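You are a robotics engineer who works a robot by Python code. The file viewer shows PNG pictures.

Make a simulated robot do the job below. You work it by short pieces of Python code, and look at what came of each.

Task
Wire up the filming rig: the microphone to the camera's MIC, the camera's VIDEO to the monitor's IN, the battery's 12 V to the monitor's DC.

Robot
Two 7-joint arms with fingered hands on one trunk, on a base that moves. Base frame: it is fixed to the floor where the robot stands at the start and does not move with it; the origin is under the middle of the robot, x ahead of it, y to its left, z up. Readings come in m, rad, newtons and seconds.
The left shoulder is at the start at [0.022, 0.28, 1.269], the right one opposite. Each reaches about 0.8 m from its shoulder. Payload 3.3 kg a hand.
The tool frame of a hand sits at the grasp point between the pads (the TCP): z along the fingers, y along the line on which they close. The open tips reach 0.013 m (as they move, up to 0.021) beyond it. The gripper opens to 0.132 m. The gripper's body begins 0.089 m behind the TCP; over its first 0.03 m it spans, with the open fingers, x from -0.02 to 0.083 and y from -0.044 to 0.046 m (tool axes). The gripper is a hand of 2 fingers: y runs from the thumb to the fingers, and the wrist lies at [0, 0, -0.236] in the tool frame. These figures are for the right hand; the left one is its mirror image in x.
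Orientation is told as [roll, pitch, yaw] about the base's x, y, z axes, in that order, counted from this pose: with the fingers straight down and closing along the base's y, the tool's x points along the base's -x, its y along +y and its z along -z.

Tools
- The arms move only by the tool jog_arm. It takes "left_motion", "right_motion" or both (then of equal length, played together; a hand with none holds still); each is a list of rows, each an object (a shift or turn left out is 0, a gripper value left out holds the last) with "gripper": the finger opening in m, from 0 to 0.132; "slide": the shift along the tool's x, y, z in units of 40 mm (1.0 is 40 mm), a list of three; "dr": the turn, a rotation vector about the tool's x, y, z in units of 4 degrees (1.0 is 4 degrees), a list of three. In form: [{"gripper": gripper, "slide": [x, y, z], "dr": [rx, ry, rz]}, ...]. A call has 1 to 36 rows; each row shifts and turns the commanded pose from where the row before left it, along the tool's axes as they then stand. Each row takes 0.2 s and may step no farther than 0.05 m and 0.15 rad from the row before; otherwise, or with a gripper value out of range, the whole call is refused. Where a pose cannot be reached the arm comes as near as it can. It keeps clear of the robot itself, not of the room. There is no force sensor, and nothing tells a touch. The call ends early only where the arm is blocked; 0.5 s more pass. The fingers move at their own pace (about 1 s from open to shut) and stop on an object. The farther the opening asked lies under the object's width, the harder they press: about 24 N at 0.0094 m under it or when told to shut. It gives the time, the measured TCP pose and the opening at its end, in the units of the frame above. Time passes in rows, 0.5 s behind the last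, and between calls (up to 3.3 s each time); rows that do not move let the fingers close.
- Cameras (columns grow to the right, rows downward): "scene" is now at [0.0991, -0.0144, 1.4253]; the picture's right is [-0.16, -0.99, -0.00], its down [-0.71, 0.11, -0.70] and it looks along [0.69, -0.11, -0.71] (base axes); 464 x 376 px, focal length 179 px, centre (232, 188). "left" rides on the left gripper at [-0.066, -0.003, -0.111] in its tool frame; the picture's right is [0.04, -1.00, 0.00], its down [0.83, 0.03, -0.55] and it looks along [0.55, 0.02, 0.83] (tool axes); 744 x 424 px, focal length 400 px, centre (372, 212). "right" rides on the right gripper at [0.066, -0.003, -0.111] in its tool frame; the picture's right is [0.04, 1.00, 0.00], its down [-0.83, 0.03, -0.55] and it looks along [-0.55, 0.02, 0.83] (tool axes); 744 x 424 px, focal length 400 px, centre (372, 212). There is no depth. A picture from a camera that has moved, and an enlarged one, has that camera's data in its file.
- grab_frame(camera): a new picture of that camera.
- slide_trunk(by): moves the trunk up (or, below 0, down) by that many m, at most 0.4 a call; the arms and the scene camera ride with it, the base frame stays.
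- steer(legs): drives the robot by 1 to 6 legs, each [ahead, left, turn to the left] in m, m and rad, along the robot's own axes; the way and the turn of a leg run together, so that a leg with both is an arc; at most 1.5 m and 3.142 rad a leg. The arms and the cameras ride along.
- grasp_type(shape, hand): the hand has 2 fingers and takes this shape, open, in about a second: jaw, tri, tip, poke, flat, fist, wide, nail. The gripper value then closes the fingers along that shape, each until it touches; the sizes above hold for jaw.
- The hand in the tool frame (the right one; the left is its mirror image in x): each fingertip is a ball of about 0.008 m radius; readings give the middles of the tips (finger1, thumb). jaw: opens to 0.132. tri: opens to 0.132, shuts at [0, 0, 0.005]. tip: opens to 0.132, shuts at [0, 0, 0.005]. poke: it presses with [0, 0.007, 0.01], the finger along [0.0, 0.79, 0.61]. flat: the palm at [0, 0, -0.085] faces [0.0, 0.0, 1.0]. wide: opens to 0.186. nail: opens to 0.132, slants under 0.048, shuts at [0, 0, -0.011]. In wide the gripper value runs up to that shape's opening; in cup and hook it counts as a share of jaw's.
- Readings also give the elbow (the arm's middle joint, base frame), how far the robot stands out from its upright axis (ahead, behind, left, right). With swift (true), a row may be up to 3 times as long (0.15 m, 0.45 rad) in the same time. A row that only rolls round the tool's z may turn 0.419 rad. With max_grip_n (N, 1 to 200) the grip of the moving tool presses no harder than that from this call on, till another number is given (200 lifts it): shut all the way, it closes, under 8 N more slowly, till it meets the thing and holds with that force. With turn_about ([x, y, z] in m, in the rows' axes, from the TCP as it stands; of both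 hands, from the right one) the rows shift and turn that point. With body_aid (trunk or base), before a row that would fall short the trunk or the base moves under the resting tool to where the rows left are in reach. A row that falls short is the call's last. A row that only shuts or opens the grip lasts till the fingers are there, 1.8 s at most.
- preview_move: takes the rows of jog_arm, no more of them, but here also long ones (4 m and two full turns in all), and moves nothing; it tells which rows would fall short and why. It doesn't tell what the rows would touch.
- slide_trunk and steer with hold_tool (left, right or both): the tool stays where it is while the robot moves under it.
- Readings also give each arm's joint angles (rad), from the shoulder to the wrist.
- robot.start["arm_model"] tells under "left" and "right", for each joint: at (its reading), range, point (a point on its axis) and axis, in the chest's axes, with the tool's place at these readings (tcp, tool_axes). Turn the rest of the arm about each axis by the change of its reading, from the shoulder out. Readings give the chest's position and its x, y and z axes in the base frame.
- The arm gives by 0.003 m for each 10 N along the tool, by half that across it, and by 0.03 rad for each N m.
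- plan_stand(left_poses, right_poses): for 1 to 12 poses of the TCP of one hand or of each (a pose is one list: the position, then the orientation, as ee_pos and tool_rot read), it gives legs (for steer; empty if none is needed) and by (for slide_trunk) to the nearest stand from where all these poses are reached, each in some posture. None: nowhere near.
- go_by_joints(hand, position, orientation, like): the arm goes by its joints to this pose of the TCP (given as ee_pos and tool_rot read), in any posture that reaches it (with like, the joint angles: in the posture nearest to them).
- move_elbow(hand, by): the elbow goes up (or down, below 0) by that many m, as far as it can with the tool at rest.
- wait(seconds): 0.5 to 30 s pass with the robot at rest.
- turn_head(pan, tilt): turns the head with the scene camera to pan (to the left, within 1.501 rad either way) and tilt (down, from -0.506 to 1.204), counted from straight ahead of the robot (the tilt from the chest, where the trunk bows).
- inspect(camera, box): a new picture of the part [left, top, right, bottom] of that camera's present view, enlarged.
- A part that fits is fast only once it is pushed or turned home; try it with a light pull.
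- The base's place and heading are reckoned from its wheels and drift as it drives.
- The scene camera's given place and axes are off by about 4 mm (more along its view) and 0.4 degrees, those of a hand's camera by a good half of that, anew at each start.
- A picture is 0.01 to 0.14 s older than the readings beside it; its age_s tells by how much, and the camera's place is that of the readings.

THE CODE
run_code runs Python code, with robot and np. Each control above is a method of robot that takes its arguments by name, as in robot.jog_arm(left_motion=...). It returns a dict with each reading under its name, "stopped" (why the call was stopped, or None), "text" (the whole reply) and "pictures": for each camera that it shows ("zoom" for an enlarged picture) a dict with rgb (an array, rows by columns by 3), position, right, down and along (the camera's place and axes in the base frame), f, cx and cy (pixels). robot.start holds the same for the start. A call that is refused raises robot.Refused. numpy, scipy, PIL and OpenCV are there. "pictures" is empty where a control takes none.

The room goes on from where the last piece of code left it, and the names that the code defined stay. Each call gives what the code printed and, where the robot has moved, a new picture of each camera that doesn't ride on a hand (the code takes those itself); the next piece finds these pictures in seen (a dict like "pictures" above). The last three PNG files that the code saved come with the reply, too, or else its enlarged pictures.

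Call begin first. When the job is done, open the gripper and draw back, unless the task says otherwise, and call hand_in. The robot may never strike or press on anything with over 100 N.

Request:
begin()

```text
The code runs in /workdir/runs/start0.
clock: 0.0
left_ee_pos: [0.4058, 0.0619, 1.1491]
left_tool_rot: [0.001, 0.001, -0.001]
left_gripper_width: 0.1318
left_shape: jaw
left_fingertips: [[-0.0003, 0.0736, 0.0046], [0.0003, -0.075, 0.0049]]
left_joint angles: [2.334, -0.122, -2.075, 1.283, -1.227, 0.878, -1.777]
left_elbow: [0.2391, 0.2202, 1.4525]
right_ee_pos: [0.2901, -0.1905, 1.1436]
right_tool_rot: [0.001, 0.0, -0.002]
right_gripper_width: 0.1319
right_shape: jaw
right_fingertips: [[0.0009, 0.074, 0.005], [0.0005, -0.0736, 0.0055]]
right_joint angles: [2.271, 0.501, -1.613, 2.169, -1.457, 0.658, 1.695]
right_elbow: [0.2343, -0.3944, 1.4383]
trunk travel left (down, up): [-0.55, 0.211]
robot x, y, heading: [0.0021, 0.0023, -0.005]
stands out: [0.496, 0.28, 0.337, 0.453]
chest position: [0.0062, -0.0015, 1.2692]
chest axes: [[0.9999, 0.0, -0.0141], [0.0, 1.0, 0.0009], [0.0141, -0.0009, 0.9999]]
head pan, tilt: [-0.159, 0.792]
at 0 s; pictures: scene
```

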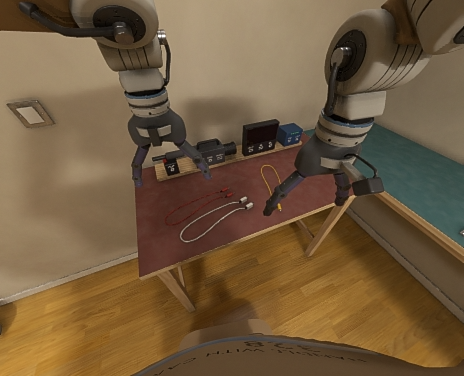

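```python
from PIL import Image
import numpy as np, json
print({k:(v if k not in ('pictures','text') else None) for k,v in robot.start.items()})
def save(p,name,scale=1):
    im=Image.fromarray(p['rgb'])
    if scale!=1: im=im.resize((int(im.width*scale),int(im.height*scale)),Image.LANCZOS)
    im.save(name)
r=robot.inspect(camera='scene',box=[130,100,330,260]); print(r['text'])
save(r['pictures']['zoom'],'a.png')
r=robot.grab_frame(camera='left'); save(r['pictures']['left'],'b.png'); print(r['text'])
r=robot.grab_frame(camera='right'); save(r['pictures']['right'],'c.png')
print({k:v for k,v in r['pictures']['right'].items() if k!='rgb'})
```

```text
{'stopped': None, 'text': None, 'clock': 0.0, 'left_ee_pos': [0.4058, 0.0619, 1.1491], 'left_tool_rot': [0.001, 0.001, -0.001], 'left_gripper_width': 0.1318, 'left_shape': 'jaw', 'left_fingertips': [[-0.0003, 0.0736, 0.0046], [0.0003, -0.075, 0.0049]], 'left_joint angles': [2.334, -0.122, -2.075, 1.283, -1.227, 0.878, -1.777], 'left_elbow': [0.2391, 0.2202, 1.4525], 'right_ee_pos': [0.2901, -0.1905, 1.1436], 'right_tool_rot': [0.001, 0.0, -0.002], 'right_gripper_width': 0.1319, 'right_shape': 'jaw', 'right_fingertips': [[0.0009, 0.074, 0.005], [0.0005, -0.0736, 0.0055]], 'right_joint angles': [2.271, 0.501, -1.613, 2.169, -1.457, 0.658, 1.695], 'right_elbow': [0.2343, -0.3944, 1.4383], 'trunk travel left (down, up)': [-0.55, 0.211], 'robot x, y, heading': [0.0021, 0.0023, -0.005], 'stands out': [0.496, 0.28, 0.337, 0.453], 'chest position': [0.0062, -0.0015, 1.2692], 'chest axes': [[0.9999, 0.0, -0.0141], [0.0, 1.0, 0.0009], [0.0141, -0.0009, 0.9999]], 'head pan, tilt': [-0.159, 0.792], 'pictures': None, 'arm_model': {'left': {'at': [2.33316, -0.12147, -2.07502, 1.28299, -1.22627, 0.8779, -1.77744], 'range': [[-1.15192, 2.96706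], [-0.40143, 2.56563], [-2.56563, 2.56563], [0.03491, 2.51327], [-1.46608, 1.46608], [-2.00713, 2.00713], [-3.00197, 3.00197]], 'point': [[0.0155, 0.2154, 0.0007], [0.0155, 0.2814, 0.0007], [0.078, 0.2709, 0.0608], [0.2312, 0.2217, 0.1891], [0.3378, 0.0536, 0.17], [0.3918, 0.0647, 0.1256], [0.3927, 0.0647, 0.0706]], 'axis': [[0.0, -1.0, 0.0009], [-0.6932, 0.0007, 0.7208], [-0.7155, 0.1205, -0.6882], [0.6491, 0.4791, -0.5909], [-0.6127, -0.1313, -0.7794], [-0.2052, 0.9787, -0.0036], [-0.0162, 0.0003, 0.9999]], 'slides': [False, False, False, False, False, False, False], 'tcp': [0.3957, 0.0647, -0.1107], 'tool_axes': [[-0.9999, 0.0, -0.0162], [0.0, 1.0, -0.0003], [0.0162, -0.0003, -0.9999]]}, 'right': {'at': [2.27015, 0.50056, -1.61356, 2.16875, -1.45805, 0.65834, 1.69437], 'range': [[-1.15192, 2.96706], [-0.40143, 2.56563], [-2.56563, 2.56563], [0.03491, 2.51327], [-1.46608, 1.46608], [-2.00713, 2.00713], [-3.00197, 3.00197]], 'point': [[0.0155, -0.213, 0.0011], [0.0155, -0.279, 0.0012], [0.074, -0.3209, 0.0508], [0.2216, -0.3938, 0.1743], [0.2333, -0.1941, 0.1739], [0.2772, -0.1889, 0.1187], [0.2781, -0.1889, 0.0637]], 'axis': [[0.0, -1.0, 0.0009], [0.6464, -0.0007, -0.763], [0.6694, -0.4794, 0.5675], [-0.6301, 0.0382, 0.7755], [0.7748, 0.0975, 0.6247], [-0.1223, 0.9925, -0.0032], [0.0167, -0.0011, -0.9999]], 'slides': [False, False, False, False, False, False, False], 'tcp': [0.2811, -0.1891, -0.1176], 'tool_axes': [[-0.9999, 0.001, -0.0167], [0.001, 1.0, -0.0011], [0.0167, -0.0011, -0.9999]]}}}
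2.32 times; it has an f, cx and cy of its own
taken
{'position': array([ 0.2246, -0.1937,  1.2547]), 'right': array([-0.0408,  0.9992,  0.0011]), 'down': array([0.8333, 0.0334, 0.5518]), 'along': array([ 0.5513,  0.0235, -0.8339]), 'f': 399.9, 'cx': 372.0, 'cy': 212.0, 'age_s': 0.032}
at 0 s; pictures: a.png, b.png, c.png
```

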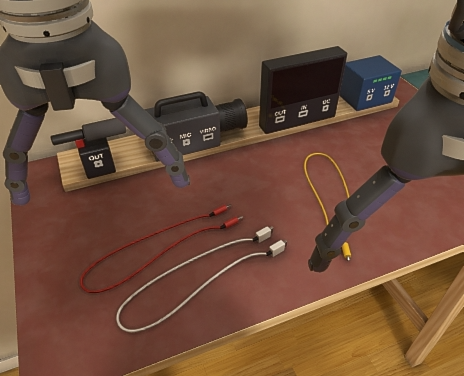

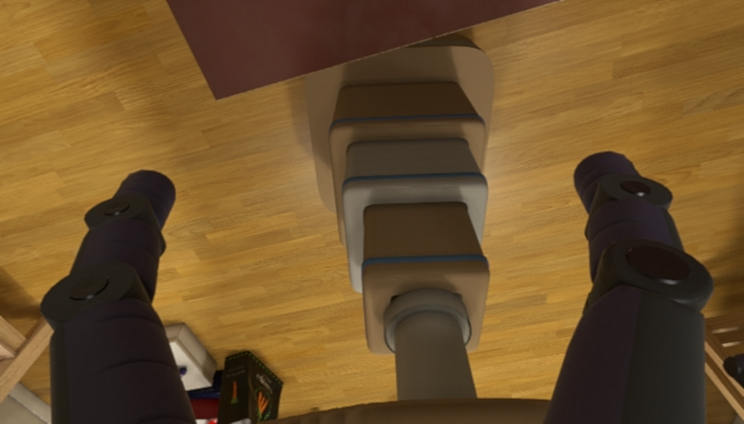

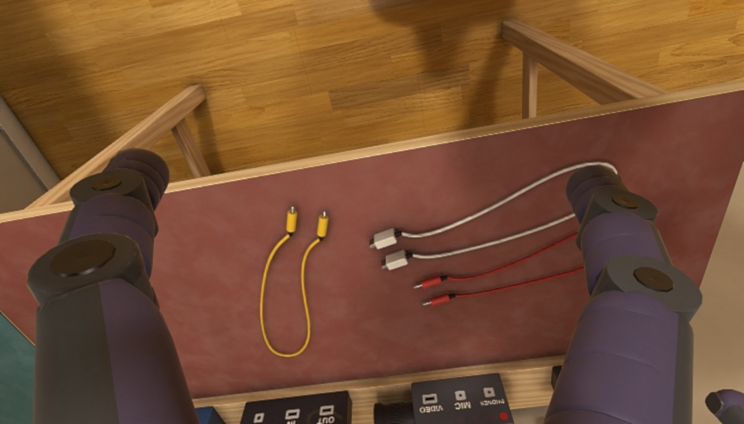

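```python
def zoom(cam,box,name,scale=1):
    r=robot.inspect(camera=cam,box=box); p=r['pictures']['zoom']; save(p,name,scale); return p
S0=robot.grab_frame(camera='scene')['pictures']['scene']; R0=robot.grab_frame(camera='right')['pictures']['right']
za=zoom('scene',[150,130,240,190],'a.png',2)
zb=zoom('scene',[230,110,310,165],'b.png',2)
zc=zoom('right',[260,180,480,320],'c.png',1.5)
print(za['rgb'].shape,zc['rgb'].shape)
```

```text
(376, 464, 3) (424, 744, 3)
at 0 s; pictures: a.png, b.png, c.png
```

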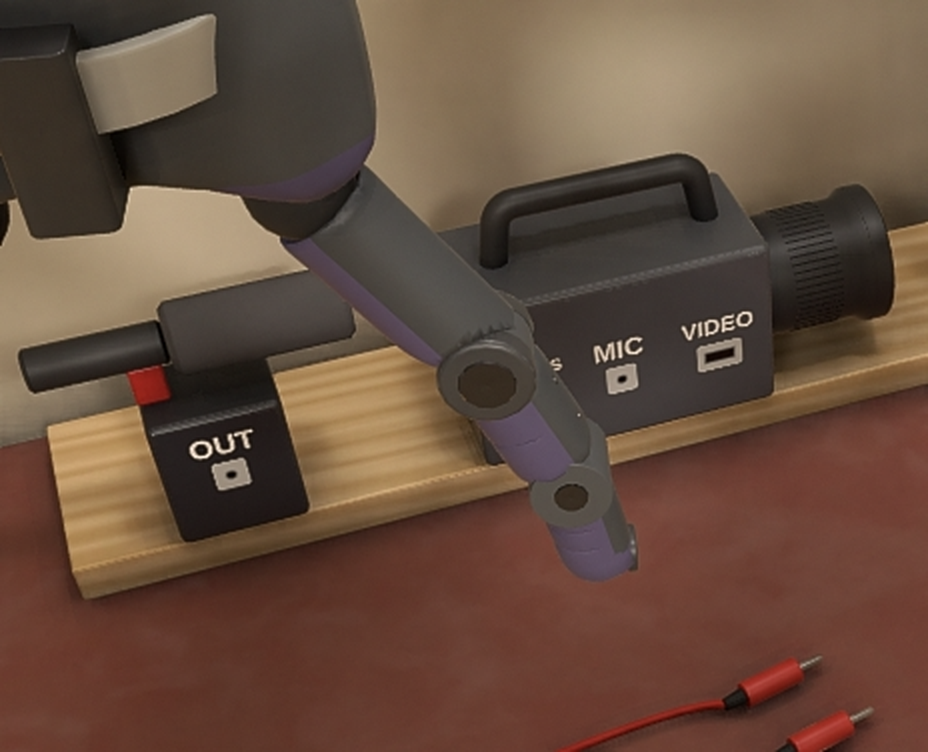

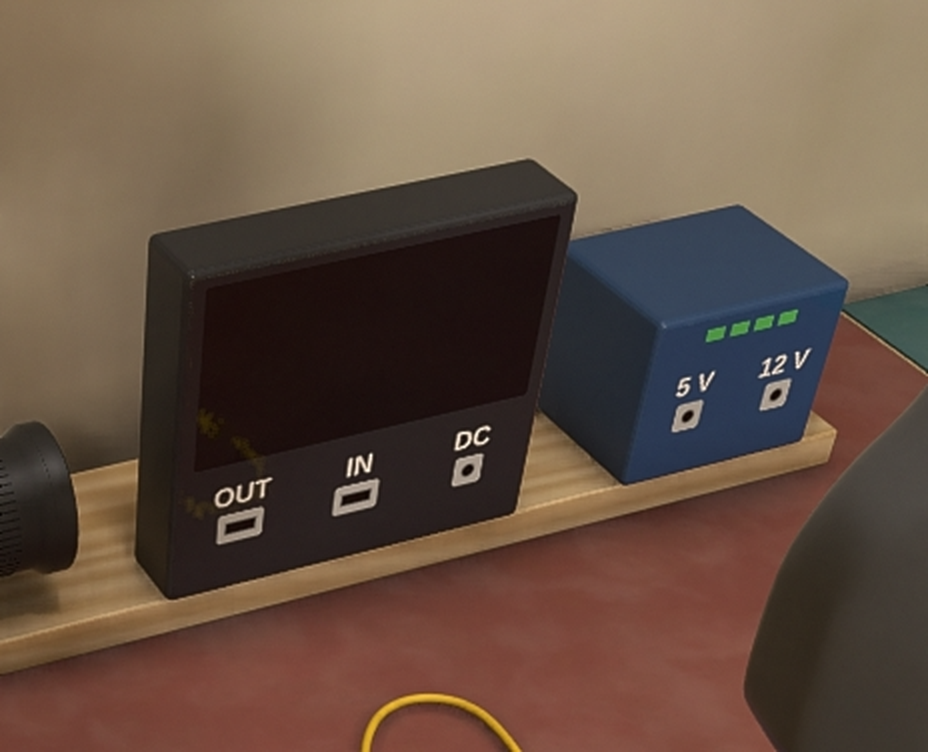

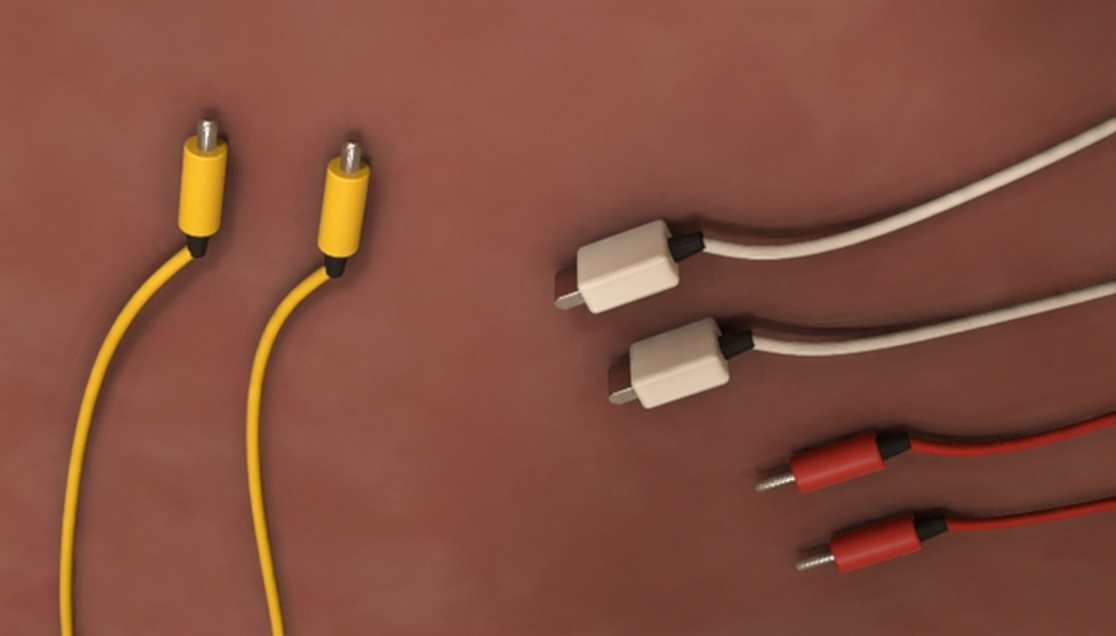

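```python
np.set_printoptions(precision=4,suppress=True)
from scipy.spatial.transform import Rotation as Rot
def ray(p,u,v,s=1):
    u=(u+0.5)/s-0.5 if s!=1 else u; v=(v+0.5)/s-0.5 if s!=1 else v
    d=np.array(p['along'])+np.array(p['right'])*(u-p['cx'])/p['f']+np.array(p['down'])*(v-p['cy'])/p['f']
    return np.array(p['position']),d/np.linalg.norm(d)
def tri(*rays):
    A=np.zeros((3,3));b=np.zeros(3)
    for o,d in rays:
        M=np.eye(3)-np.outer(d,d);A+=M;b+=M@o
    x=np.linalg.solve(A,b)
    return x,np.array([np.linalg.norm(np.cross(x-o,d)) for o,d in rays])
def onz(r,z):
    o,d=r; return o+d*(z-o[2])/d[2]
def proj(p,X):
    d=np.array(X)-p['position']; z=d@p['along']
    return np.array([p['cx']+p['f']*(d@p['right'])/z,p['cy']+p['f']*(d@p['down'])/z])
print(tri(ray(za,820,658,2),ray(zc,798,566,1.5)))
print(tri(ray(za,872,709,2),ray(zc,757,487,1.5)))
print('MIC',tri(ray(za,622,379,2),ray(R0,460,396)))
print('VIDEO',tri(ray(za,719,354,2),ray(R0,430,399)))
print('mOUT',tri(ray(zb,240,525,2),ray(R0,326,410)))
print('IN',tri(ray(zb,355,497,2),ray(R0,292,414)))
print('DC',tri(ray(zb,468,469,2),ray(R0,259,418)))
print({k:v for k,v in za.items() if k!='rgb'})
```

```text
(array([ 0.6849, -0.0963,  0.82  ]), array([0.0037, 0.0037]))
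(array([ 0.647 , -0.1142,  0.8222]), array([0.0041, 0.0041]))
MIC (array([ 0.8457, -0.0214,  0.869 ]), array([0.0029, 0.0029]))
VIDEO (array([ 0.857 , -0.0708,  0.8694]), array([0.0037, 0.0037]))
mOUT (array([ 0.9112, -0.2481,  0.8608]), array([0.0035, 0.0035]))
IN (array([ 0.9284, -0.3095,  0.8593]), array([0.0032, 0.0032]))
DC (array([ 0.9393, -0.3692,  0.862 ]), array([0.0035, 0.0035]))
{'position': array([ 0.0991, -0.0144,  1.4253]), 'right': array([-0.159 , -0.9873, -0.0004]), 'down': array([-0.7058,  0.1139, -0.6992]), 'along': array([ 0.6903, -0.1109, -0.715 ]), 'f': 922.8, 'cx': 422.8, 'cy': 332.4, 'age_s': 0.049}
at 0 s; pictures: none, as the robot has not moved
```

```python
th=np.radians(15); U=np.array([np.cos(th),np.sin(th),0]); W=np.array([-np.sin(th),np.cos(th),0])
def uw(x): return np.array([x@U,x@W,x[2]])
for n,(p,u,v,z) in dict(FL=(S0,139,277,.815),FR=(S0,353,194,.815),BL=(S0,135,168,.815),legL=(S0,193,310,0),legR=(S0,310,256,0),edge1=(R0,0,215,.815),edge2=(R0,700,93,.815),y1=(R0,291,220,.82),y2=(R0,322,224,.82),yap=(R0,285,355,.817),w1=(R0,384,238,.82),w2=(R0,396,260,.82),r1=(R0,433,283,.82),r2=(R0,440,300,.82),wap=(S0,181,238,.817),rap=(S0,165,222,.817)).items():
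    x=onz(ray(p,u,v),z); print(n,x,uw(x))
for n,(p,u,v,z) in dict(mic=(za,231,473,.865),MIC=(za,622,379,.865),VIDEO=(za,719,354,.865),IN=(zb,355,497,.865),DC=(zb,468,469,.865),V12=(zb,774,395,.865)).items():
    x=onz(ray(p,u,v,2),z); print(n,x,uw(x))
r=robot.turn_head(pan=0,tilt=1.2); save(r['pictures']['scene'],'a.png',2)
r=robot.turn_head(pan=-1.0,tilt=0.9); save(r['pictures']['scene'],'b.png',2)
r=robot.turn_head(pan=0,tilt=0.8)
```

```text
FL [0.3415 0.2491 0.815 ] [0.3943 0.1522 0.815 ]
FR [ 0.5611 -0.6543  0.815 ] [ 0.3726 -0.7772  0.815 ]
BL [0.919 0.38  0.815] [0.986  0.1292 0.815 ]
legL [0.3909 0.2031 0.    ] [0.4301 0.095  0.    ]
legR [ 0.6119 -0.7379  0.    ] [ 0.4001 -0.8711  0.    ]
edge1 [ 0.5398 -0.6731  0.815 ] [ 0.3472 -0.7898  0.815 ]
edge2 [0.3436 0.1736 0.815 ] [0.3768 0.0788 0.815 ]
y1 [ 0.5289 -0.2878  0.82  ] [ 0.4364 -0.4149  0.82  ]
y2 [ 0.5338 -0.2471  0.82  ] [ 0.4516 -0.3768  0.82  ]
yap [ 0.8144 -0.3187  0.817 ] [ 0.7042 -0.5187  0.817 ]
w1 [ 0.5538 -0.1634  0.82  ] [ 0.4926 -0.3011  0.82  ]
w2 [ 0.5921 -0.1442  0.82  ] [ 0.5346 -0.2925  0.82  ]
r1 [ 0.634  -0.0863  0.82  ] [ 0.5901 -0.2474  0.82  ]
r2 [ 0.6687 -0.0712  0.82  ] [ 0.6275 -0.2418  0.82  ]
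wap [0.459  0.1207 0.817 ] [ 0.4746 -0.0022  0.817 ]
rap [0.541  0.1867 0.817 ] [0.5709 0.0404 0.817 ]
mic [0.812  0.1656 0.865 ] [ 0.8272 -0.0502  0.865 ]
MIC [ 0.8558 -0.0224  0.865 ] [ 0.8209 -0.2432  0.865 ]
VIDEO [ 0.8689 -0.0727  0.865 ] [ 0.8205 -0.2951  0.865 ]
IN [ 0.9251 -0.3094  0.865 ] [ 0.8135 -0.5383  0.865 ]
DC [ 0.9401 -0.3709  0.865 ] [ 0.8121 -0.6015  0.865 ]
V12 [ 0.9818 -0.5477  0.865 ] [ 0.8066 -0.7831  0.865 ]
Traceback (most recent call last):
  File "code4", line 8, in <module>
    r=robot.turn_head(pan=0,tilt=1.2); save(r['pictures']['scene'],'a.png',2)
                                            ~~~~~~~~~~~~~^^^^^^^^^
KeyError: 'scene'
at 1 s; pictures: scene
```

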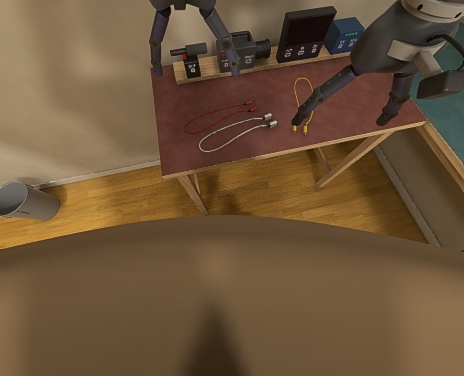

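```python
def grab(cam): return robot.grab_frame(camera=cam)['pictures'][cam]
robot.turn_head(pan=-1.1,tilt=0.9); S1=grab('scene'); save(S1,'a.png',2)
robot.turn_head(pan=0,tilt=0.8)
import inspect as _i
print([m for m in dir(robot) if not m.startswith('_')])
```

```text
['Refused', 'start']
at 5 s; pictures: scene, a.png
```

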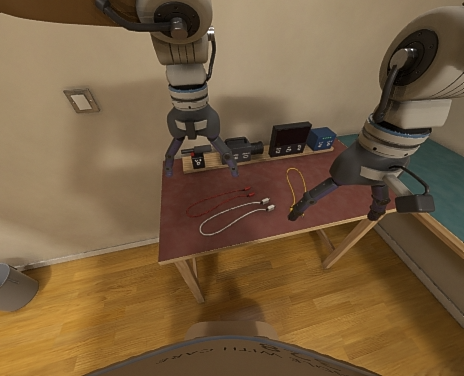

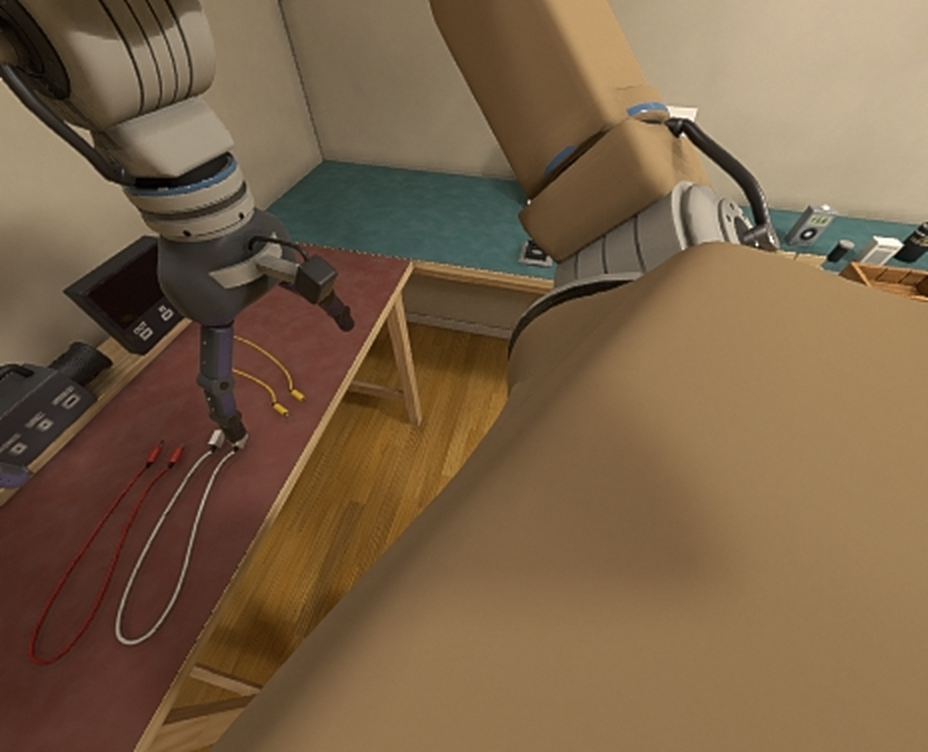

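```python
def show(r,keys=None):
    print(r['text'])
r=robot.steer(legs=[[0,0,0.25],[0,-0.40,0],[0.12,0,0]])
print(r['text'])
save(grab('right'),'a.png'); save(grab('left'),'b.png')
```

```text
clock: 9.9
left_ee_pos: [0.5941, -0.1992, 1.1484]
left_tool_rot: [0.005, 0.002, 0.25]
left_gripper_width: 0.1318
left_shape: jaw
left_fingertips: [[-0.0003, 0.0736, 0.0046], [0.0003, -0.075, 0.0049]]
left_joint angles: [2.334, -0.122, -2.075, 1.283, -1.227, 0.88, -1.778]
left_elbow: [0.3969, -0.0879, 1.4536]
right_ee_pos: [0.5462, -0.473, 1.1442]
right_tool_rot: [0.001, 0.001, 0.249]
right_gripper_width: 0.1319
right_shape: jaw
right_fingertips: [[0.0009, 0.074, 0.005], [0.0005, -0.0736, 0.0055]]
right_joint angles: [2.271, 0.503, -1.613, 2.169, -1.457, 0.66, 1.695]
right_elbow: [0.542, -0.6853, 1.4372]
trunk travel left (down, up): [-0.55, 0.211]
robot x, y, heading: [0.2212, -0.3574, 0.252]
stands out: [0.496, 0.298, 0.337, 0.453]
chest position: [0.225, -0.3606, 1.2677]
chest axes: [[0.9686, 0.2484, -0.0139], [-0.2484, 0.9687, 0.0009], [0.0137, 0.0026, 0.9999]]
head pan, tilt: [-0.002, 0.801]
at 10 s; pictures: scene, a.png, b.png
```

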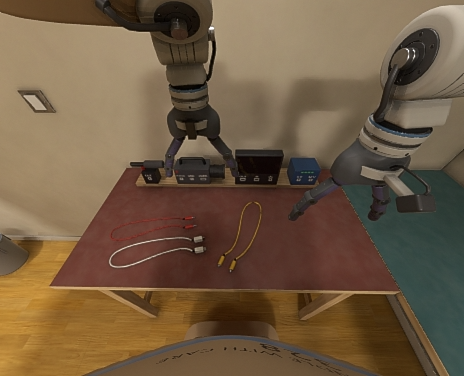

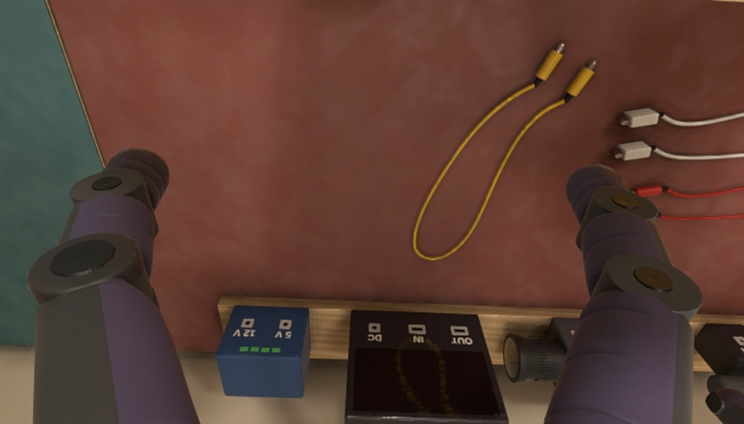

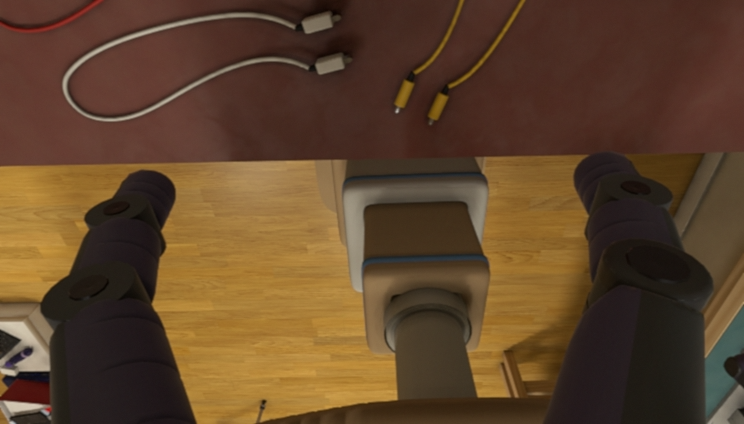

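```python
from scipy.optimize import least_squares
R0m=np.diag([-1.,1,-1])
def rpy2R(rpy): return Rot.from_euler('xyz',rpy).as_matrix()@R0m
def R2rpy(R): return Rot.from_matrix(R@R0m.T).as_euler('xyz')
ST=dict(r)
def upd(r):
    for k,v in r.items():
        if k!='pictures': ST[k]=v
    return r
def pose(h): return np.array(ST[h+'_ee_pos']),rpy2R(ST[h+'_tool_rot'])
AM=robot.start['arm_model']
def fk(h,q):
    m=AM[h]; R=np.eye(3); t=np.zeros(3); pts=[]
    for i in range(7):
        Ri=Rot.from_rotvec(np.array(m['axis'][i])/np.linalg.norm(m['axis'][i])*(q[i]-m['at'][i])).as_matrix(); p=np.array(m['point'][i])
        pts.append(R@p+t)
        t=R@(p-Ri@p)+t; R=R@Ri
    return R@np.array(m['tcp'])+t, R@np.array(m['tool_axes']).T, pts
def chest(): return np.array(ST['chest position']),np.array(ST['chest axes']).T
def fkw(h,q,ch=None):
    c,C=ch or chest(); p,R,pts=fk(h,q); return c+C@p,C@R,[c+C@x for x in pts]
for h in ('left','right'):
    p,R,_=fkw(h,ST[h+'_joint angles']); print(p,pose(h)[0],R2rpy(R))
def ik(h,p,R,q0=None,ch=None,w=0.002):
    rg=np.array(AM[h]['range']); q0=np.array(q0 if q0 is not None else ST[h+'_joint angles']); q0=np.clip(q0,rg[:,0]+.02,rg[:,1]-.02)
    def f(q):
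        a,B,_=fkw(h,q,ch); return np.r_[a-p,0.3*Rot.from_matrix(B@R.T).as_rotvec(),w*(q-q0)]
    s=least_squares(f,q0,bounds=(rg[:,0]+.01,rg[:,1]-.01),max_nfev=60)
    return s.x,np.linalg.norm(s.fun[:6])
th=0.245; U=np.array([np.cos(th),np.sin(th),0]); W=np.array([-np.sin(th),np.cos(th),0]); Z=np.array([0,0,1.])
def xyz(u,w,z): return u*U+w*W+z*Z
def ori(h,psi,al,):
    # psi: plug direction relative to U, al: tilt (fingers point along the plug direction)
    return rpy2R([0,-al,th+psi]) if h=='right' else rpy2R([0,al,th+psi+np.pi])
print(uw(chest()[0]))
for du in (0,0.06):
  for dz in (0,-0.08):
    c,C=chest(); ch=(c+du*U+dz*Z,C)
    for al in (0,20,35):
        out=[]
        for h,w in (('left',-.05),('left',-.29),('right',-.53),('right',-.78)):
            q0=np.array(ST[h+'_joint angles']); 
            if h=='left': q0[6]+=np.pi
            q,e=ik(h,xyz(.80,w,.865),ori(h,0,np.radians(al)),q0,ch); out.append((round(e,3),round(q[3],2)))
        print(du,dz,al,out)
```

```text
[ 0.5902 -0.2001  1.1518] [ 0.5941 -0.1992  1.1484] [ 0.001  -0.001   0.2506]
[ 0.5425 -0.4743  1.1465] [ 0.5462 -0.473   1.1442] [ 0.0022 -0.0021  0.2487]
[ 0.1308 -0.4044  1.2677]
0 0 0 [(np.float64(0.108), np.float64(0.29)), (np.float64(0.122), np.float64(0.32)), (np.float64(0.117), np.float64(0.32)), (np.float64(0.107), np.float64(0.29))]
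0 0 20 [(np.float64(0.044), np.float64(0.23)), (np.float64(0.064), np.float64(0.27)), (np.float64(0.058), np.float64(0.27)), (np.float64(0.043), np.float64(0.23))]
0 0 35 [(np.float64(0.004), np.float64(0.22)), (np.float64(0.028), np.float64(0.23)), (np.float64(0.014), np.float64(0.2)), (np.float64(0.004), np.float64(0.22))]
0 -0.08 0 [(np.float64(0.1), np.float64(0.34)), (np.float64(0.112), np.float64(0.37)), (np.float64(0.107), np.float64(0.37)), (np.float64(0.099), np.float64(0.34))]
0 -0.08 20 [(np.float64(0.031), np.float64(0.27)), (np.float64(0.05), np.float64(0.31)), (np.float64(0.045), np.float64(0.31)), (np.float64(0.03), np.float64(0.26))]
0 -0.08 35 [(np.float64(0.0), np.float64(0.7)), (np.float64(0.01), np.float64(0.26)), (np.float64(0.004), np.float64(0.28)), (np.float64(0.0), np.float64(0.68))]
0.06 0 0 [(np.float64(0.064), np.float64(0.32)), (np.float64(0.079), np.float64(0.35)), (np.float64(0.074), np.float64(0.35)), (np.float64(0.064), np.float64(0.32))]
0.06 0 20 [(np.float64(0.0), np.float64(0.47)), (np.float64(0.02), np.float64(0.29)), (np.float64(0.014), np.float64(0.29)), (np.float64(0.0), np.float64(0.48))]
0.06 0 35 [(np.float64(0.0), np.float64(1.05)), (np.float64(0.0), np.float64(0.75)), (np.float64(0.0), np.float64(0.83)), (np.float64(0.0), np.float64(1.03))]
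0.06 -0.08 0 [(np.float64(0.057), np.float64(0.39)), (np.float64(0.069), np.float64(0.42)), (np.float64(0.065), np.float64(0.42)), (np.float64(0.057), np.float64(0.38))]
0.06 -0.08 20 [(np.float64(0.0), np.float64(0.78)), (np.float64(0.007), np.float64(0.35)), (np.float64(0.001), np.float64(0.4)), (np.float64(0.0), np.float64(0.76))]
0.06 -0.08 35 [(np.float64(0.0), np.float64(1.25)), (np.float64(0.0), np.float64(1.01)), (np.float64(0.0), np.float64(1.05)), (np.float64(0.0), np.float64(1.22))]
at 10 s; pictures: none, as the robot has not moved
```

```python
def rows_to(p0,R0,p1,R1,step=0.03,astep=0.12,g=None,n=None):
    rv=Rot.from_matrix(R0.T@R1).as_rotvec()
    if n is None: n=max(1,int(np.ceil(np.linalg.norm(p1-p0)/step-1e-9)),int(np.ceil(np.linalg.norm(rv)/astep-1e-9)))
    rows=[];R=R0.copy();dR=Rot.from_rotvec(rv/n).as_matrix()
    for i in range(n):
        row={'slide':(R.T@(p1-p0)/n/0.04).tolist(),'dr':(rv/n/np.radians(4)).tolist()}
        if g is not None: row['gripper']=g
        rows.append(row);R=R@dR
    return rows
def brief(h):
    p,R=pose(h); print(h,'uwz',uw(p),'rpy',np.degrees(np.array(ST[h+'_tool_rot'])-[0,0,th]).round(1),'g',ST[h+'_gripper_width'],'q',ST[h+'_joint angles'],'t',ST['clock'],'stopped',ST['stopped'])
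def jog(h,rows,**kw):
    for i in range(0,len(rows),36):
        r=upd(robot.jog_arm(**{h+'_motion':rows[i:i+36]},**kw))
        if r['stopped']: print('STOPPED',r['stopped']); break
    return r
def move(h,p=None,R=None,step=0.03,astep=0.12,g=None,quiet=False,**kw):
    p0,R0=pose(h)
    r=jog(h,rows_to(p0,R0,p0 if p is None else np.array(p),R0 if R is None else R,step,astep,g),**kw)
    if not quiet: brief(h)
    return r
def rel(h,du=0,dw=0,dz=0,**kw): return move(h,pose(h)[0]+xyz(du,dw,dz),**kw)
La=grab('left')
r=rel('left',0,0.2,-0.05); print(r['text'])
Lb=grab('left'); save(La,'a.png'); save(Lb,'b.png')
```

```text
left uwz [ 0.5277 -0.136   1.0997] rpy [0.2 0.1 0.3] g 0.1318 q [2.323, 0.468, -2.215, 1.733, -1.208, 0.595, -1.981] t 12.4 stopped None
clock: 12.4
left_ee_pos: [0.5449, -0.0039, 1.0997]
left_tool_rot: [0.003, 0.002, 0.25]
left_gripper_width: 0.1318
left_shape: jaw
left_fingertips: [[-0.0003, 0.0736, 0.0046], [0.0003, -0.075, 0.0049]]
left_joint angles: [2.323, 0.468, -2.215, 1.733, -1.208, 0.595, -1.981]
left_elbow: [0.3451, 0.0772, 1.4383]
right_ee_pos: [0.5453, -0.4706, 1.1439]
right_tool_rot: [-0.001, 0.001, 0.249]
right_gripper_width: 0.1319
right_shape: jaw
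right_fingertips: [[0.0009, 0.074, 0.005], [0.0005, -0.0736, 0.0055]]
right_joint angles: [2.271, 0.503, -1.613, 2.169, -1.459, 0.66, 1.693]
right_elbow: [0.542, -0.6853, 1.4372]
left joints allow a turn about the tool's z of: [1.047, -5.061]
trunk travel left (down, up): [-0.55, 0.211]
robot x, y, heading: [0.2211, -0.3574, 0.252]
stands out: [0.497, 0.298, 0.464, 0.452]
chest position: [0.2247, -0.3586, 1.2683]
chest axes: [[0.9686, 0.2484, -0.014], [-0.2484, 0.9687, -0.0002], [0.0135, 0.0037, 0.9999]]
head pan, tilt: [-0.002, 0.801]
at 12 s; pictures: scene, a.png, b.png
```

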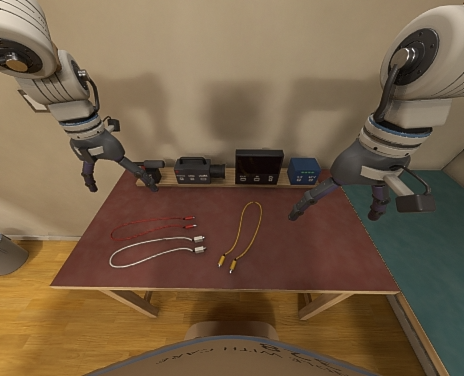

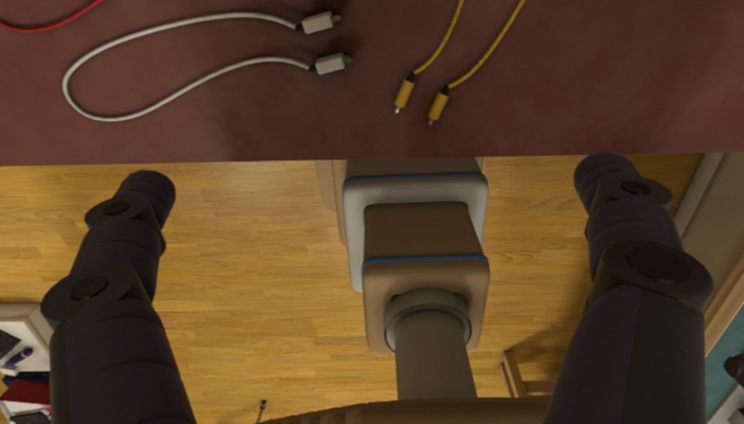

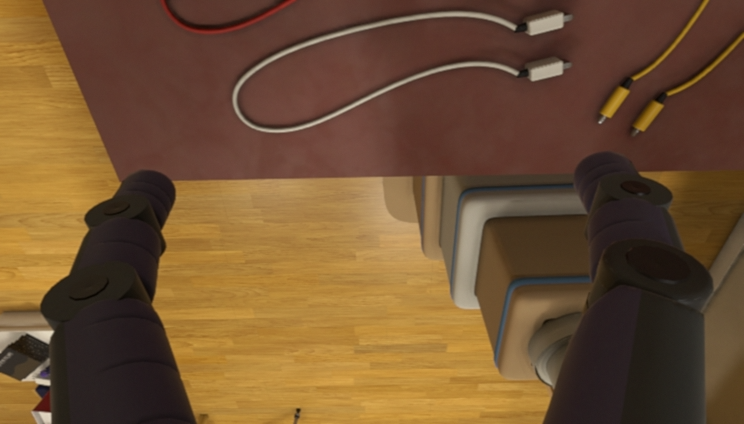

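```python
for n,a,b in (('top sec front-left',(364,262),(511,284)),('2nd sec FL',(345,182),(462,194)),('ytip1',(397,112),(600,123)),('ytip2',(430,124),(633,135)),('wtip',(352,60),(570,65)),('topsec BL',(370,351),(500,377))):
    x,e=tri(ray(La,*a),ray(Lb,*b)); print(n,uw(x),e)
for a in ((0,165),(330,160),(700,153)): print(uw(onz(ray(La,*a),.812)))
print(uw(np.array(ST['robot x, y, heading'])))
```

```text
top sec front-left [ 0.2061 -0.3129  0.8111] [0.0024 0.0024]
2nd sec FL [ 0.2415 -0.2769  0.6314] [0.0022 0.0022]
ytip1 [ 0.4386 -0.3612  0.8259] [0.0017 0.0017]
ytip2 [ 0.4236 -0.3988  0.8255] [0.0011 0.0011]
wtip [ 0.4977 -0.3148  0.8321] [0.0014 0.0014]
topsec BL [ 0.0346 -0.3154  0.8369] [0.0022 0.0022]
[0.3839 0.1348 0.812 ]
[ 0.3769 -0.279   0.812 ]
[ 0.371  -0.7323  0.812 ]
[ 0.1278 -0.4004  0.252 ]
at 12 s; pictures: none, as the robot has not moved
```

```python
def preview(h,p,R,step=0.03):
    p0,R0=pose(h); rows=rows_to(p0,R0,np.array(p),R,n=12)
    r=robot.preview_move(**{h+'_motion':rows}); print(r['text']); return r
D=np.radians
preview('left',xyz(.55,-.2,1.0),ori('left',D(-90),D(0)))
move('left',xyz(.55,-.2,1.0),ori('left',D(-90),D(0)),step=.04)
L1=grab('left'); save(L1,'a.png')
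upd(robot.grasp_type(shape='nail',hand='right'))
r=jog('right',[{'gripper':0.02}]); print(r['text'])
save(grab('right'),'b.png')
zoom('scene',[280,110,440,240],'c.png',1.5);
```

```text
every row is in reach
left fingertips at the last pose, as now bent (base frame): [[0.51, -0.079, 0.995], [0.654, -0.043, 0.996]]
left uwz [ 0.5498 -0.2003  1.0014] rpy [-0.1  0.2 90.1] g 0.1318 q [1.934, 0.339, -2.004, 1.58, -1.251, 0.325, -0.354] t 15.7 stopped None
clock: 19.9
left_ee_pos: [0.5821, -0.061, 1.0014]
left_tool_rot: [-0.002, 0.003, 1.816]
left_gripper_width: 0.1318
left_shape: jaw
left_fingertips: [[-0.0003, 0.0736, 0.0046], [0.0003, -0.075, 0.0049]]
left_joint angles: [1.934, 0.339, -2.004, 1.58, -1.251, 0.325, -0.356]
left_elbow: [0.4131, 0.0545, 1.356]
right_ee_pos: [0.5449, -0.4741, 1.1461]
right_tool_rot: [-0.001, 0.001, 0.249]
right_gripper_width: 0.0202
right_shape: nail
right_fingertips: [[0.0004, 0.0176, -0.0108], [0.0004, -0.0191, -0.0128]]
right_joint angles: [2.272, 0.504, -1.609, 2.176, -1.457, 0.663, 1.702]
right_elbow: [0.5377, -0.6861, 1.4422]
right joints allow a turn about the tool's z of: [1.222, -4.712]
trunk travel left (down, up): [-0.55, 0.211]
robot x, y, heading: [0.2211, -0.3574, 0.252]
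stands out: [0.512, 0.298, 0.423, 0.453]
chest position: [0.2252, -0.3589, 1.2687]
chest axes: [[0.9686, 0.2484, -0.0143], [-0.2484, 0.9687, 0.0001], [0.0138, 0.0034, 0.9999]]
head pan, tilt: [-0.002, 0.801]
at 20 s; pictures: scene, a.png, b.png, c.png
```

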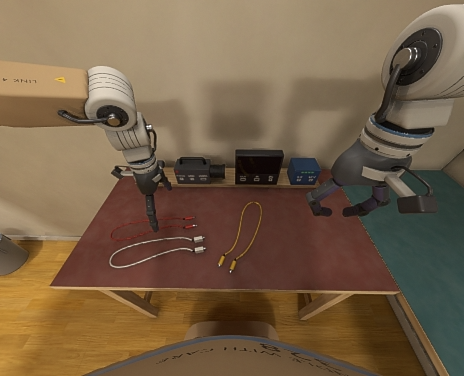

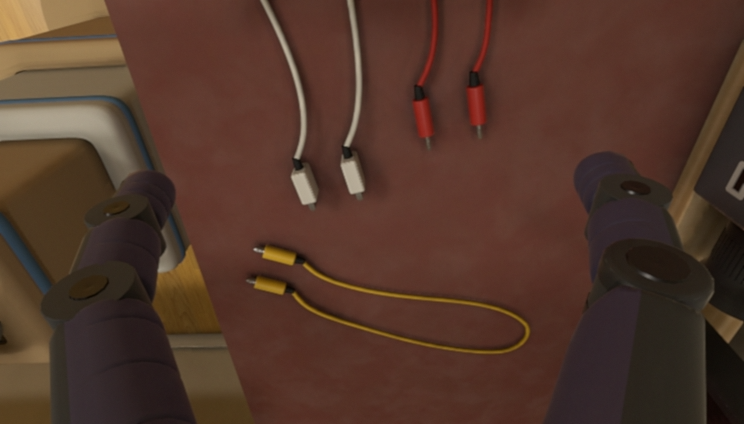

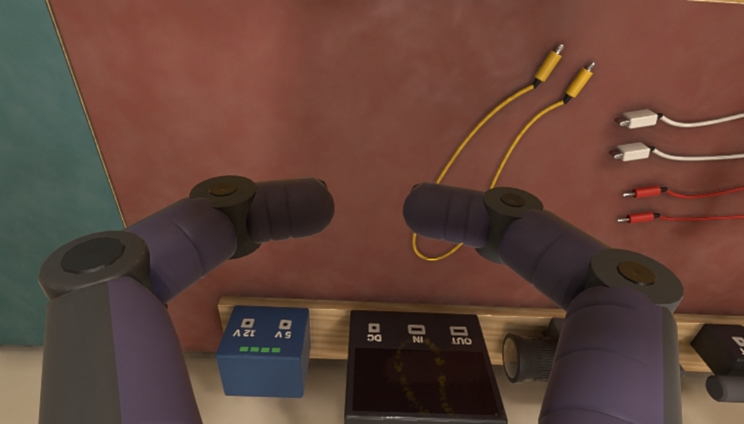

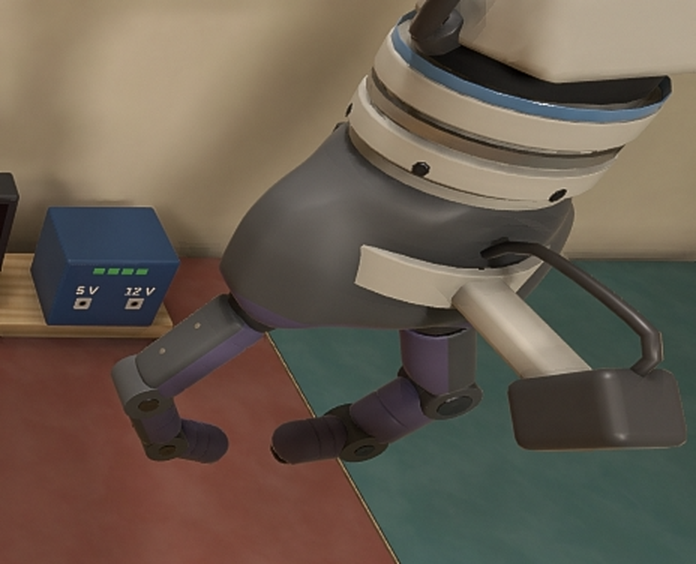

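```python
z1=zoom('left',[270,130,400,220],'a.png',1.5)
z2=zoom('right',[590,95,700,175],'b.png',1.5)
upd(robot.grasp_type(shape='jaw',hand='right'))
r=jog('right',[{'gripper':0.012}]); print(r['right_fingertips'])
pa=grab('right'); pb=zoom('scene',[280,110,440,240],'c.png',1)
im=Image.new('RGB',(744+464,424)); im.paste(Image.fromarray(pa['rgb']),(0,0)); im.paste(Image.fromarray(pb['rgb']),(744,0)); im.save('c.png')
```

```text
[[0.0001, 0.0136, 0.0053], [0.0005, -0.0151, 0.0052]]
at 23 s; pictures: scene, a.png, b.png, c.png
```

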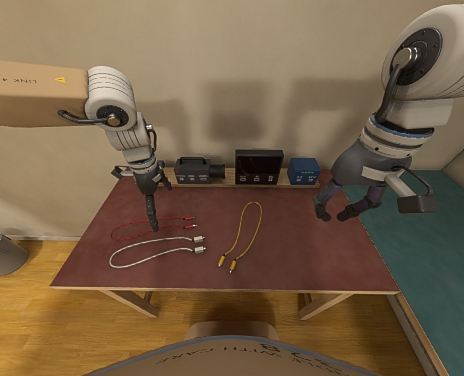

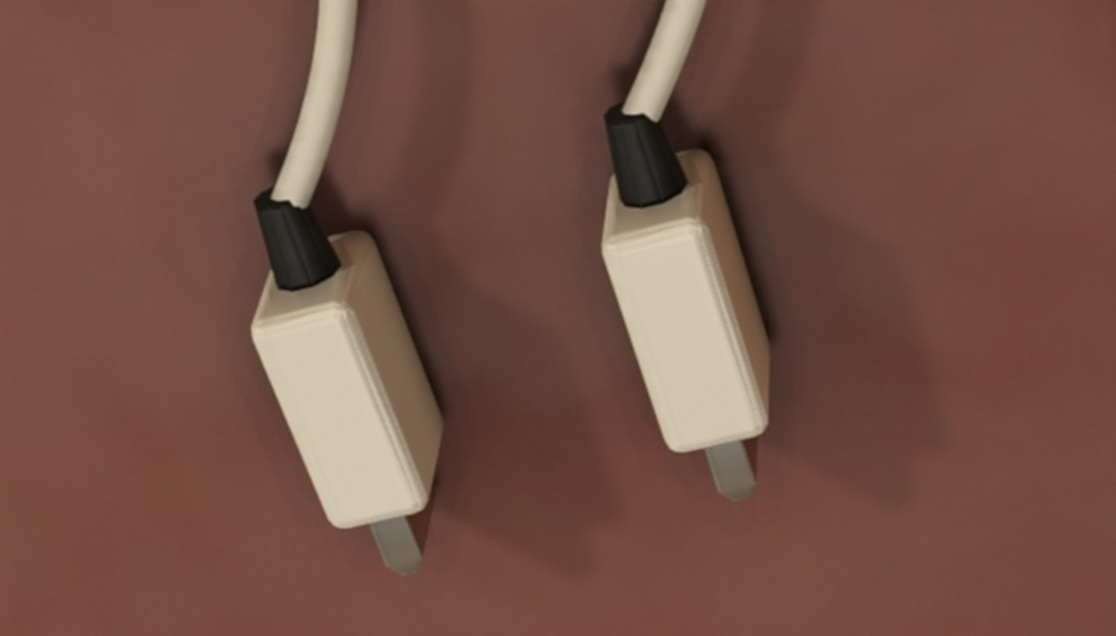

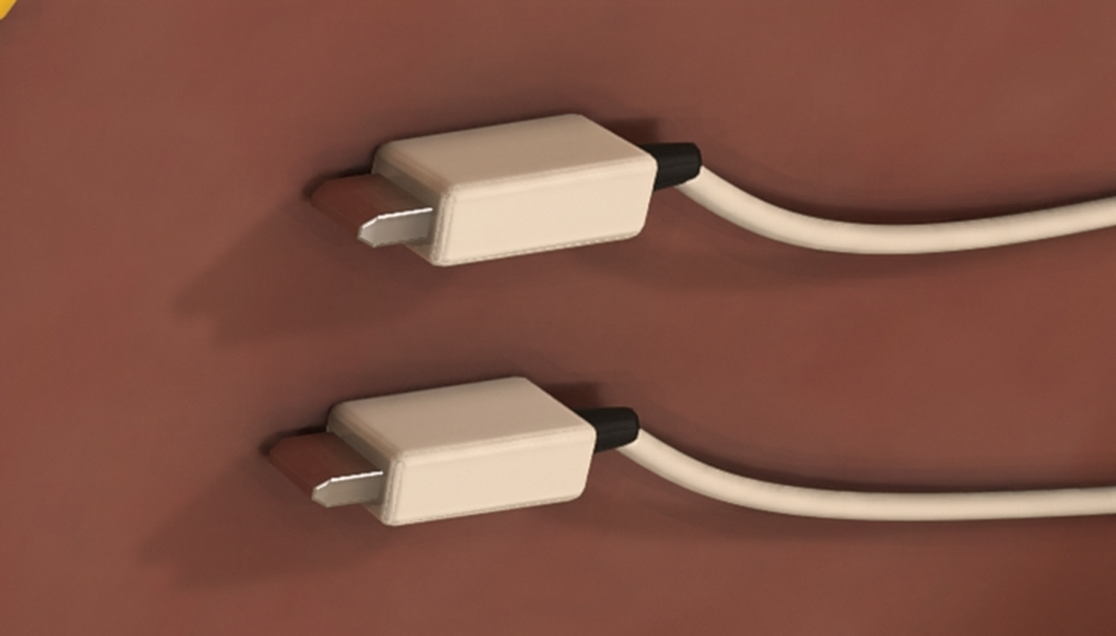

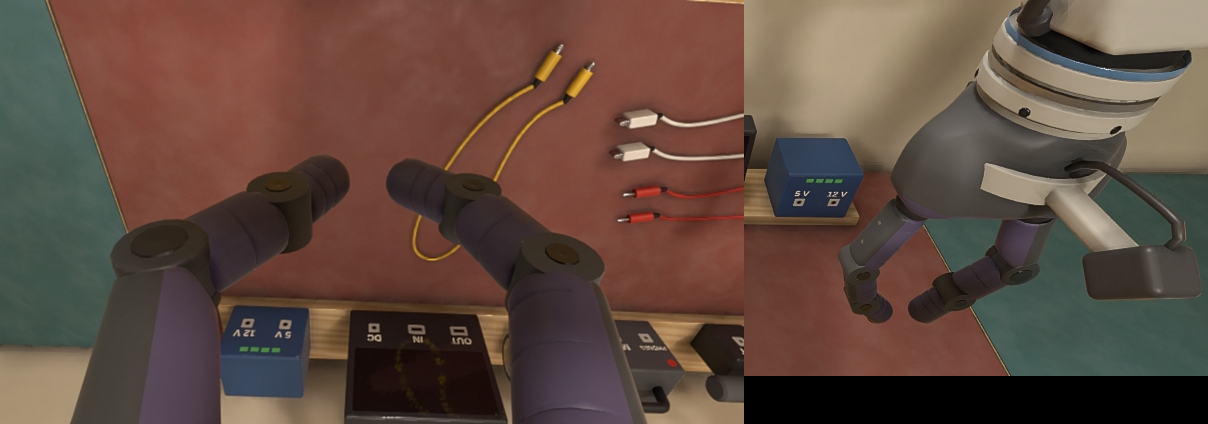

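```python
jog('right',[{'gripper':0.13}])
rel('left',-0.05,0,0.08)
r=upd(robot.steer(legs=[[0.10,0,0]])); print(r['stopped'],r['robot x, y, heading'])
r=upd(robot.slide_trunk(by=-0.08)); print(r['text'])
print(uw(chest()[0]))
save(grab('left'),'a.png')
```

```text
left uwz [ 0.4999 -0.2008  1.0809] rpy [-0.2  0.2 90. ] g 0.1318 q [2.217, 0.403, -2.012, 1.862, -1.234, 0.499, -0.161] t 26.2 stopped None
None [0.3167, -0.3333, 0.25]
clock: 29.3
left_ee_pos: [0.6313, -0.0486, 1.0022]
left_tool_rot: [-0.005, 0.004, 1.815]
left_gripper_width: 0.1318
left_shape: jaw
left_fingertips: [[-0.0003, 0.0736, 0.0046], [0.0003, -0.075, 0.0049]]
left_joint angles: [2.082, 0.447, -1.775, 1.848, -1.459, 0.415, -0.197]
left_elbow: [0.4813, 0.1009, 1.3122]
right_ee_pos: [0.6421, -0.4472, 1.0668]
right_tool_rot: [-0.001, 0.001, 0.249]
right_gripper_width: 0.131
right_shape: jaw
right_fingertips: [[-0.0003, 0.0735, 0.0065], [0.0002, -0.0727, 0.0056]]
right_joint angles: [2.286, 0.508, -1.597, 2.192, -1.457, 0.667, 1.717]
right_elbow: [0.6381, -0.6603, 1.3599]
trunk travel left (down, up): [-0.47, 0.291]
robot x, y, heading: [0.3163, -0.3334, 0.25]
stands out: [0.461, 0.294, 0.441, 0.453]
chest position: [0.325, -0.332, 1.1891]
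chest axes: [[0.9682, 0.2482, -0.0302], [-0.2484, 0.9687, 0.0001], [0.0293, 0.0074, 0.9995]]
head pan, tilt: [-0.002, 0.801]
[ 0.2348 -0.4009  1.1891]
at 29 s; pictures: scene, a.png
```

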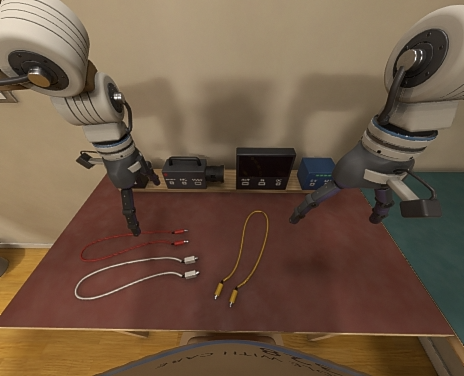

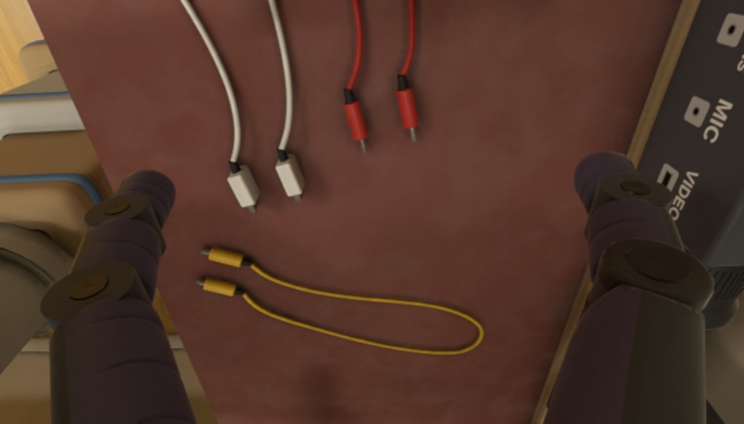

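```python
def zat(cam,X,half=None,p=None):
    p=p or grab(cam); c=proj(p,X); H,Wd=p['rgb'].shape[:2]
    hw=half or Wd/12; hh=hw*H/Wd
    cx=np.clip(c[0],hw,Wd-hw); cy=np.clip(c[1],hh,H-hh)
    r=robot.inspect(camera=cam,box=[int(round(cx-hw)),int(round(cy-hh)),int(round(cx+hw)),int(round(cy+hh))])
    z=r['pictures']['zoom']; z['cam']=cam
    if cam!='scene': z['tool']=pose(cam)
    return z
def mosaic(ps,name,cols=2,scale=1):
    ims=[Image.fromarray(p['rgb'] if isinstance(p,dict) else p) for p in ps]
    w=max(i.width for i in ims);h=max(i.height for i in ims)
    im=Image.new('RGB',(w*min(cols,len(ims)),h*((len(ims)+cols-1)//cols)))
    for k,i in enumerate(ims): im.paste(i,((k%cols)*w,(k//cols)*h))
    if scale!=1: im=im.resize((int(im.width*scale),int(im.height*scale)),Image.LANCZOS)
    im.save(name)
preview('left',xyz(.70,-.17,.94),ori('left',0,D(20)))
move('left',xyz(.70,-.17,.94),ori('left',0,D(20)))
P=grab('left'); save(P,'a.png')
SK=dict(mic=xyz(.823,-.046,.868),MIC=xyz(.82,-.236,.868),VIDEO=xyz(.82,-.288,.868))
mosaic([zat('left',SK[k],p=P) for k in SK],'b.png')
```

```text
every row is in reach
left fingertips at the last pose, as now bent (base frame): [[0.739, -0.066, 0.934], [0.703, 0.079, 0.934]]
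left uwz [ 0.6997 -0.1708  0.9386] rpy [  -0.1   19.9 -179.9] g 0.1318 q [1.937, 0.524, -1.915, 1.819, -1.232, -0.094, 1.276] t 32.5 stopped None
at 32 s; pictures: scene, a.png, b.png
```

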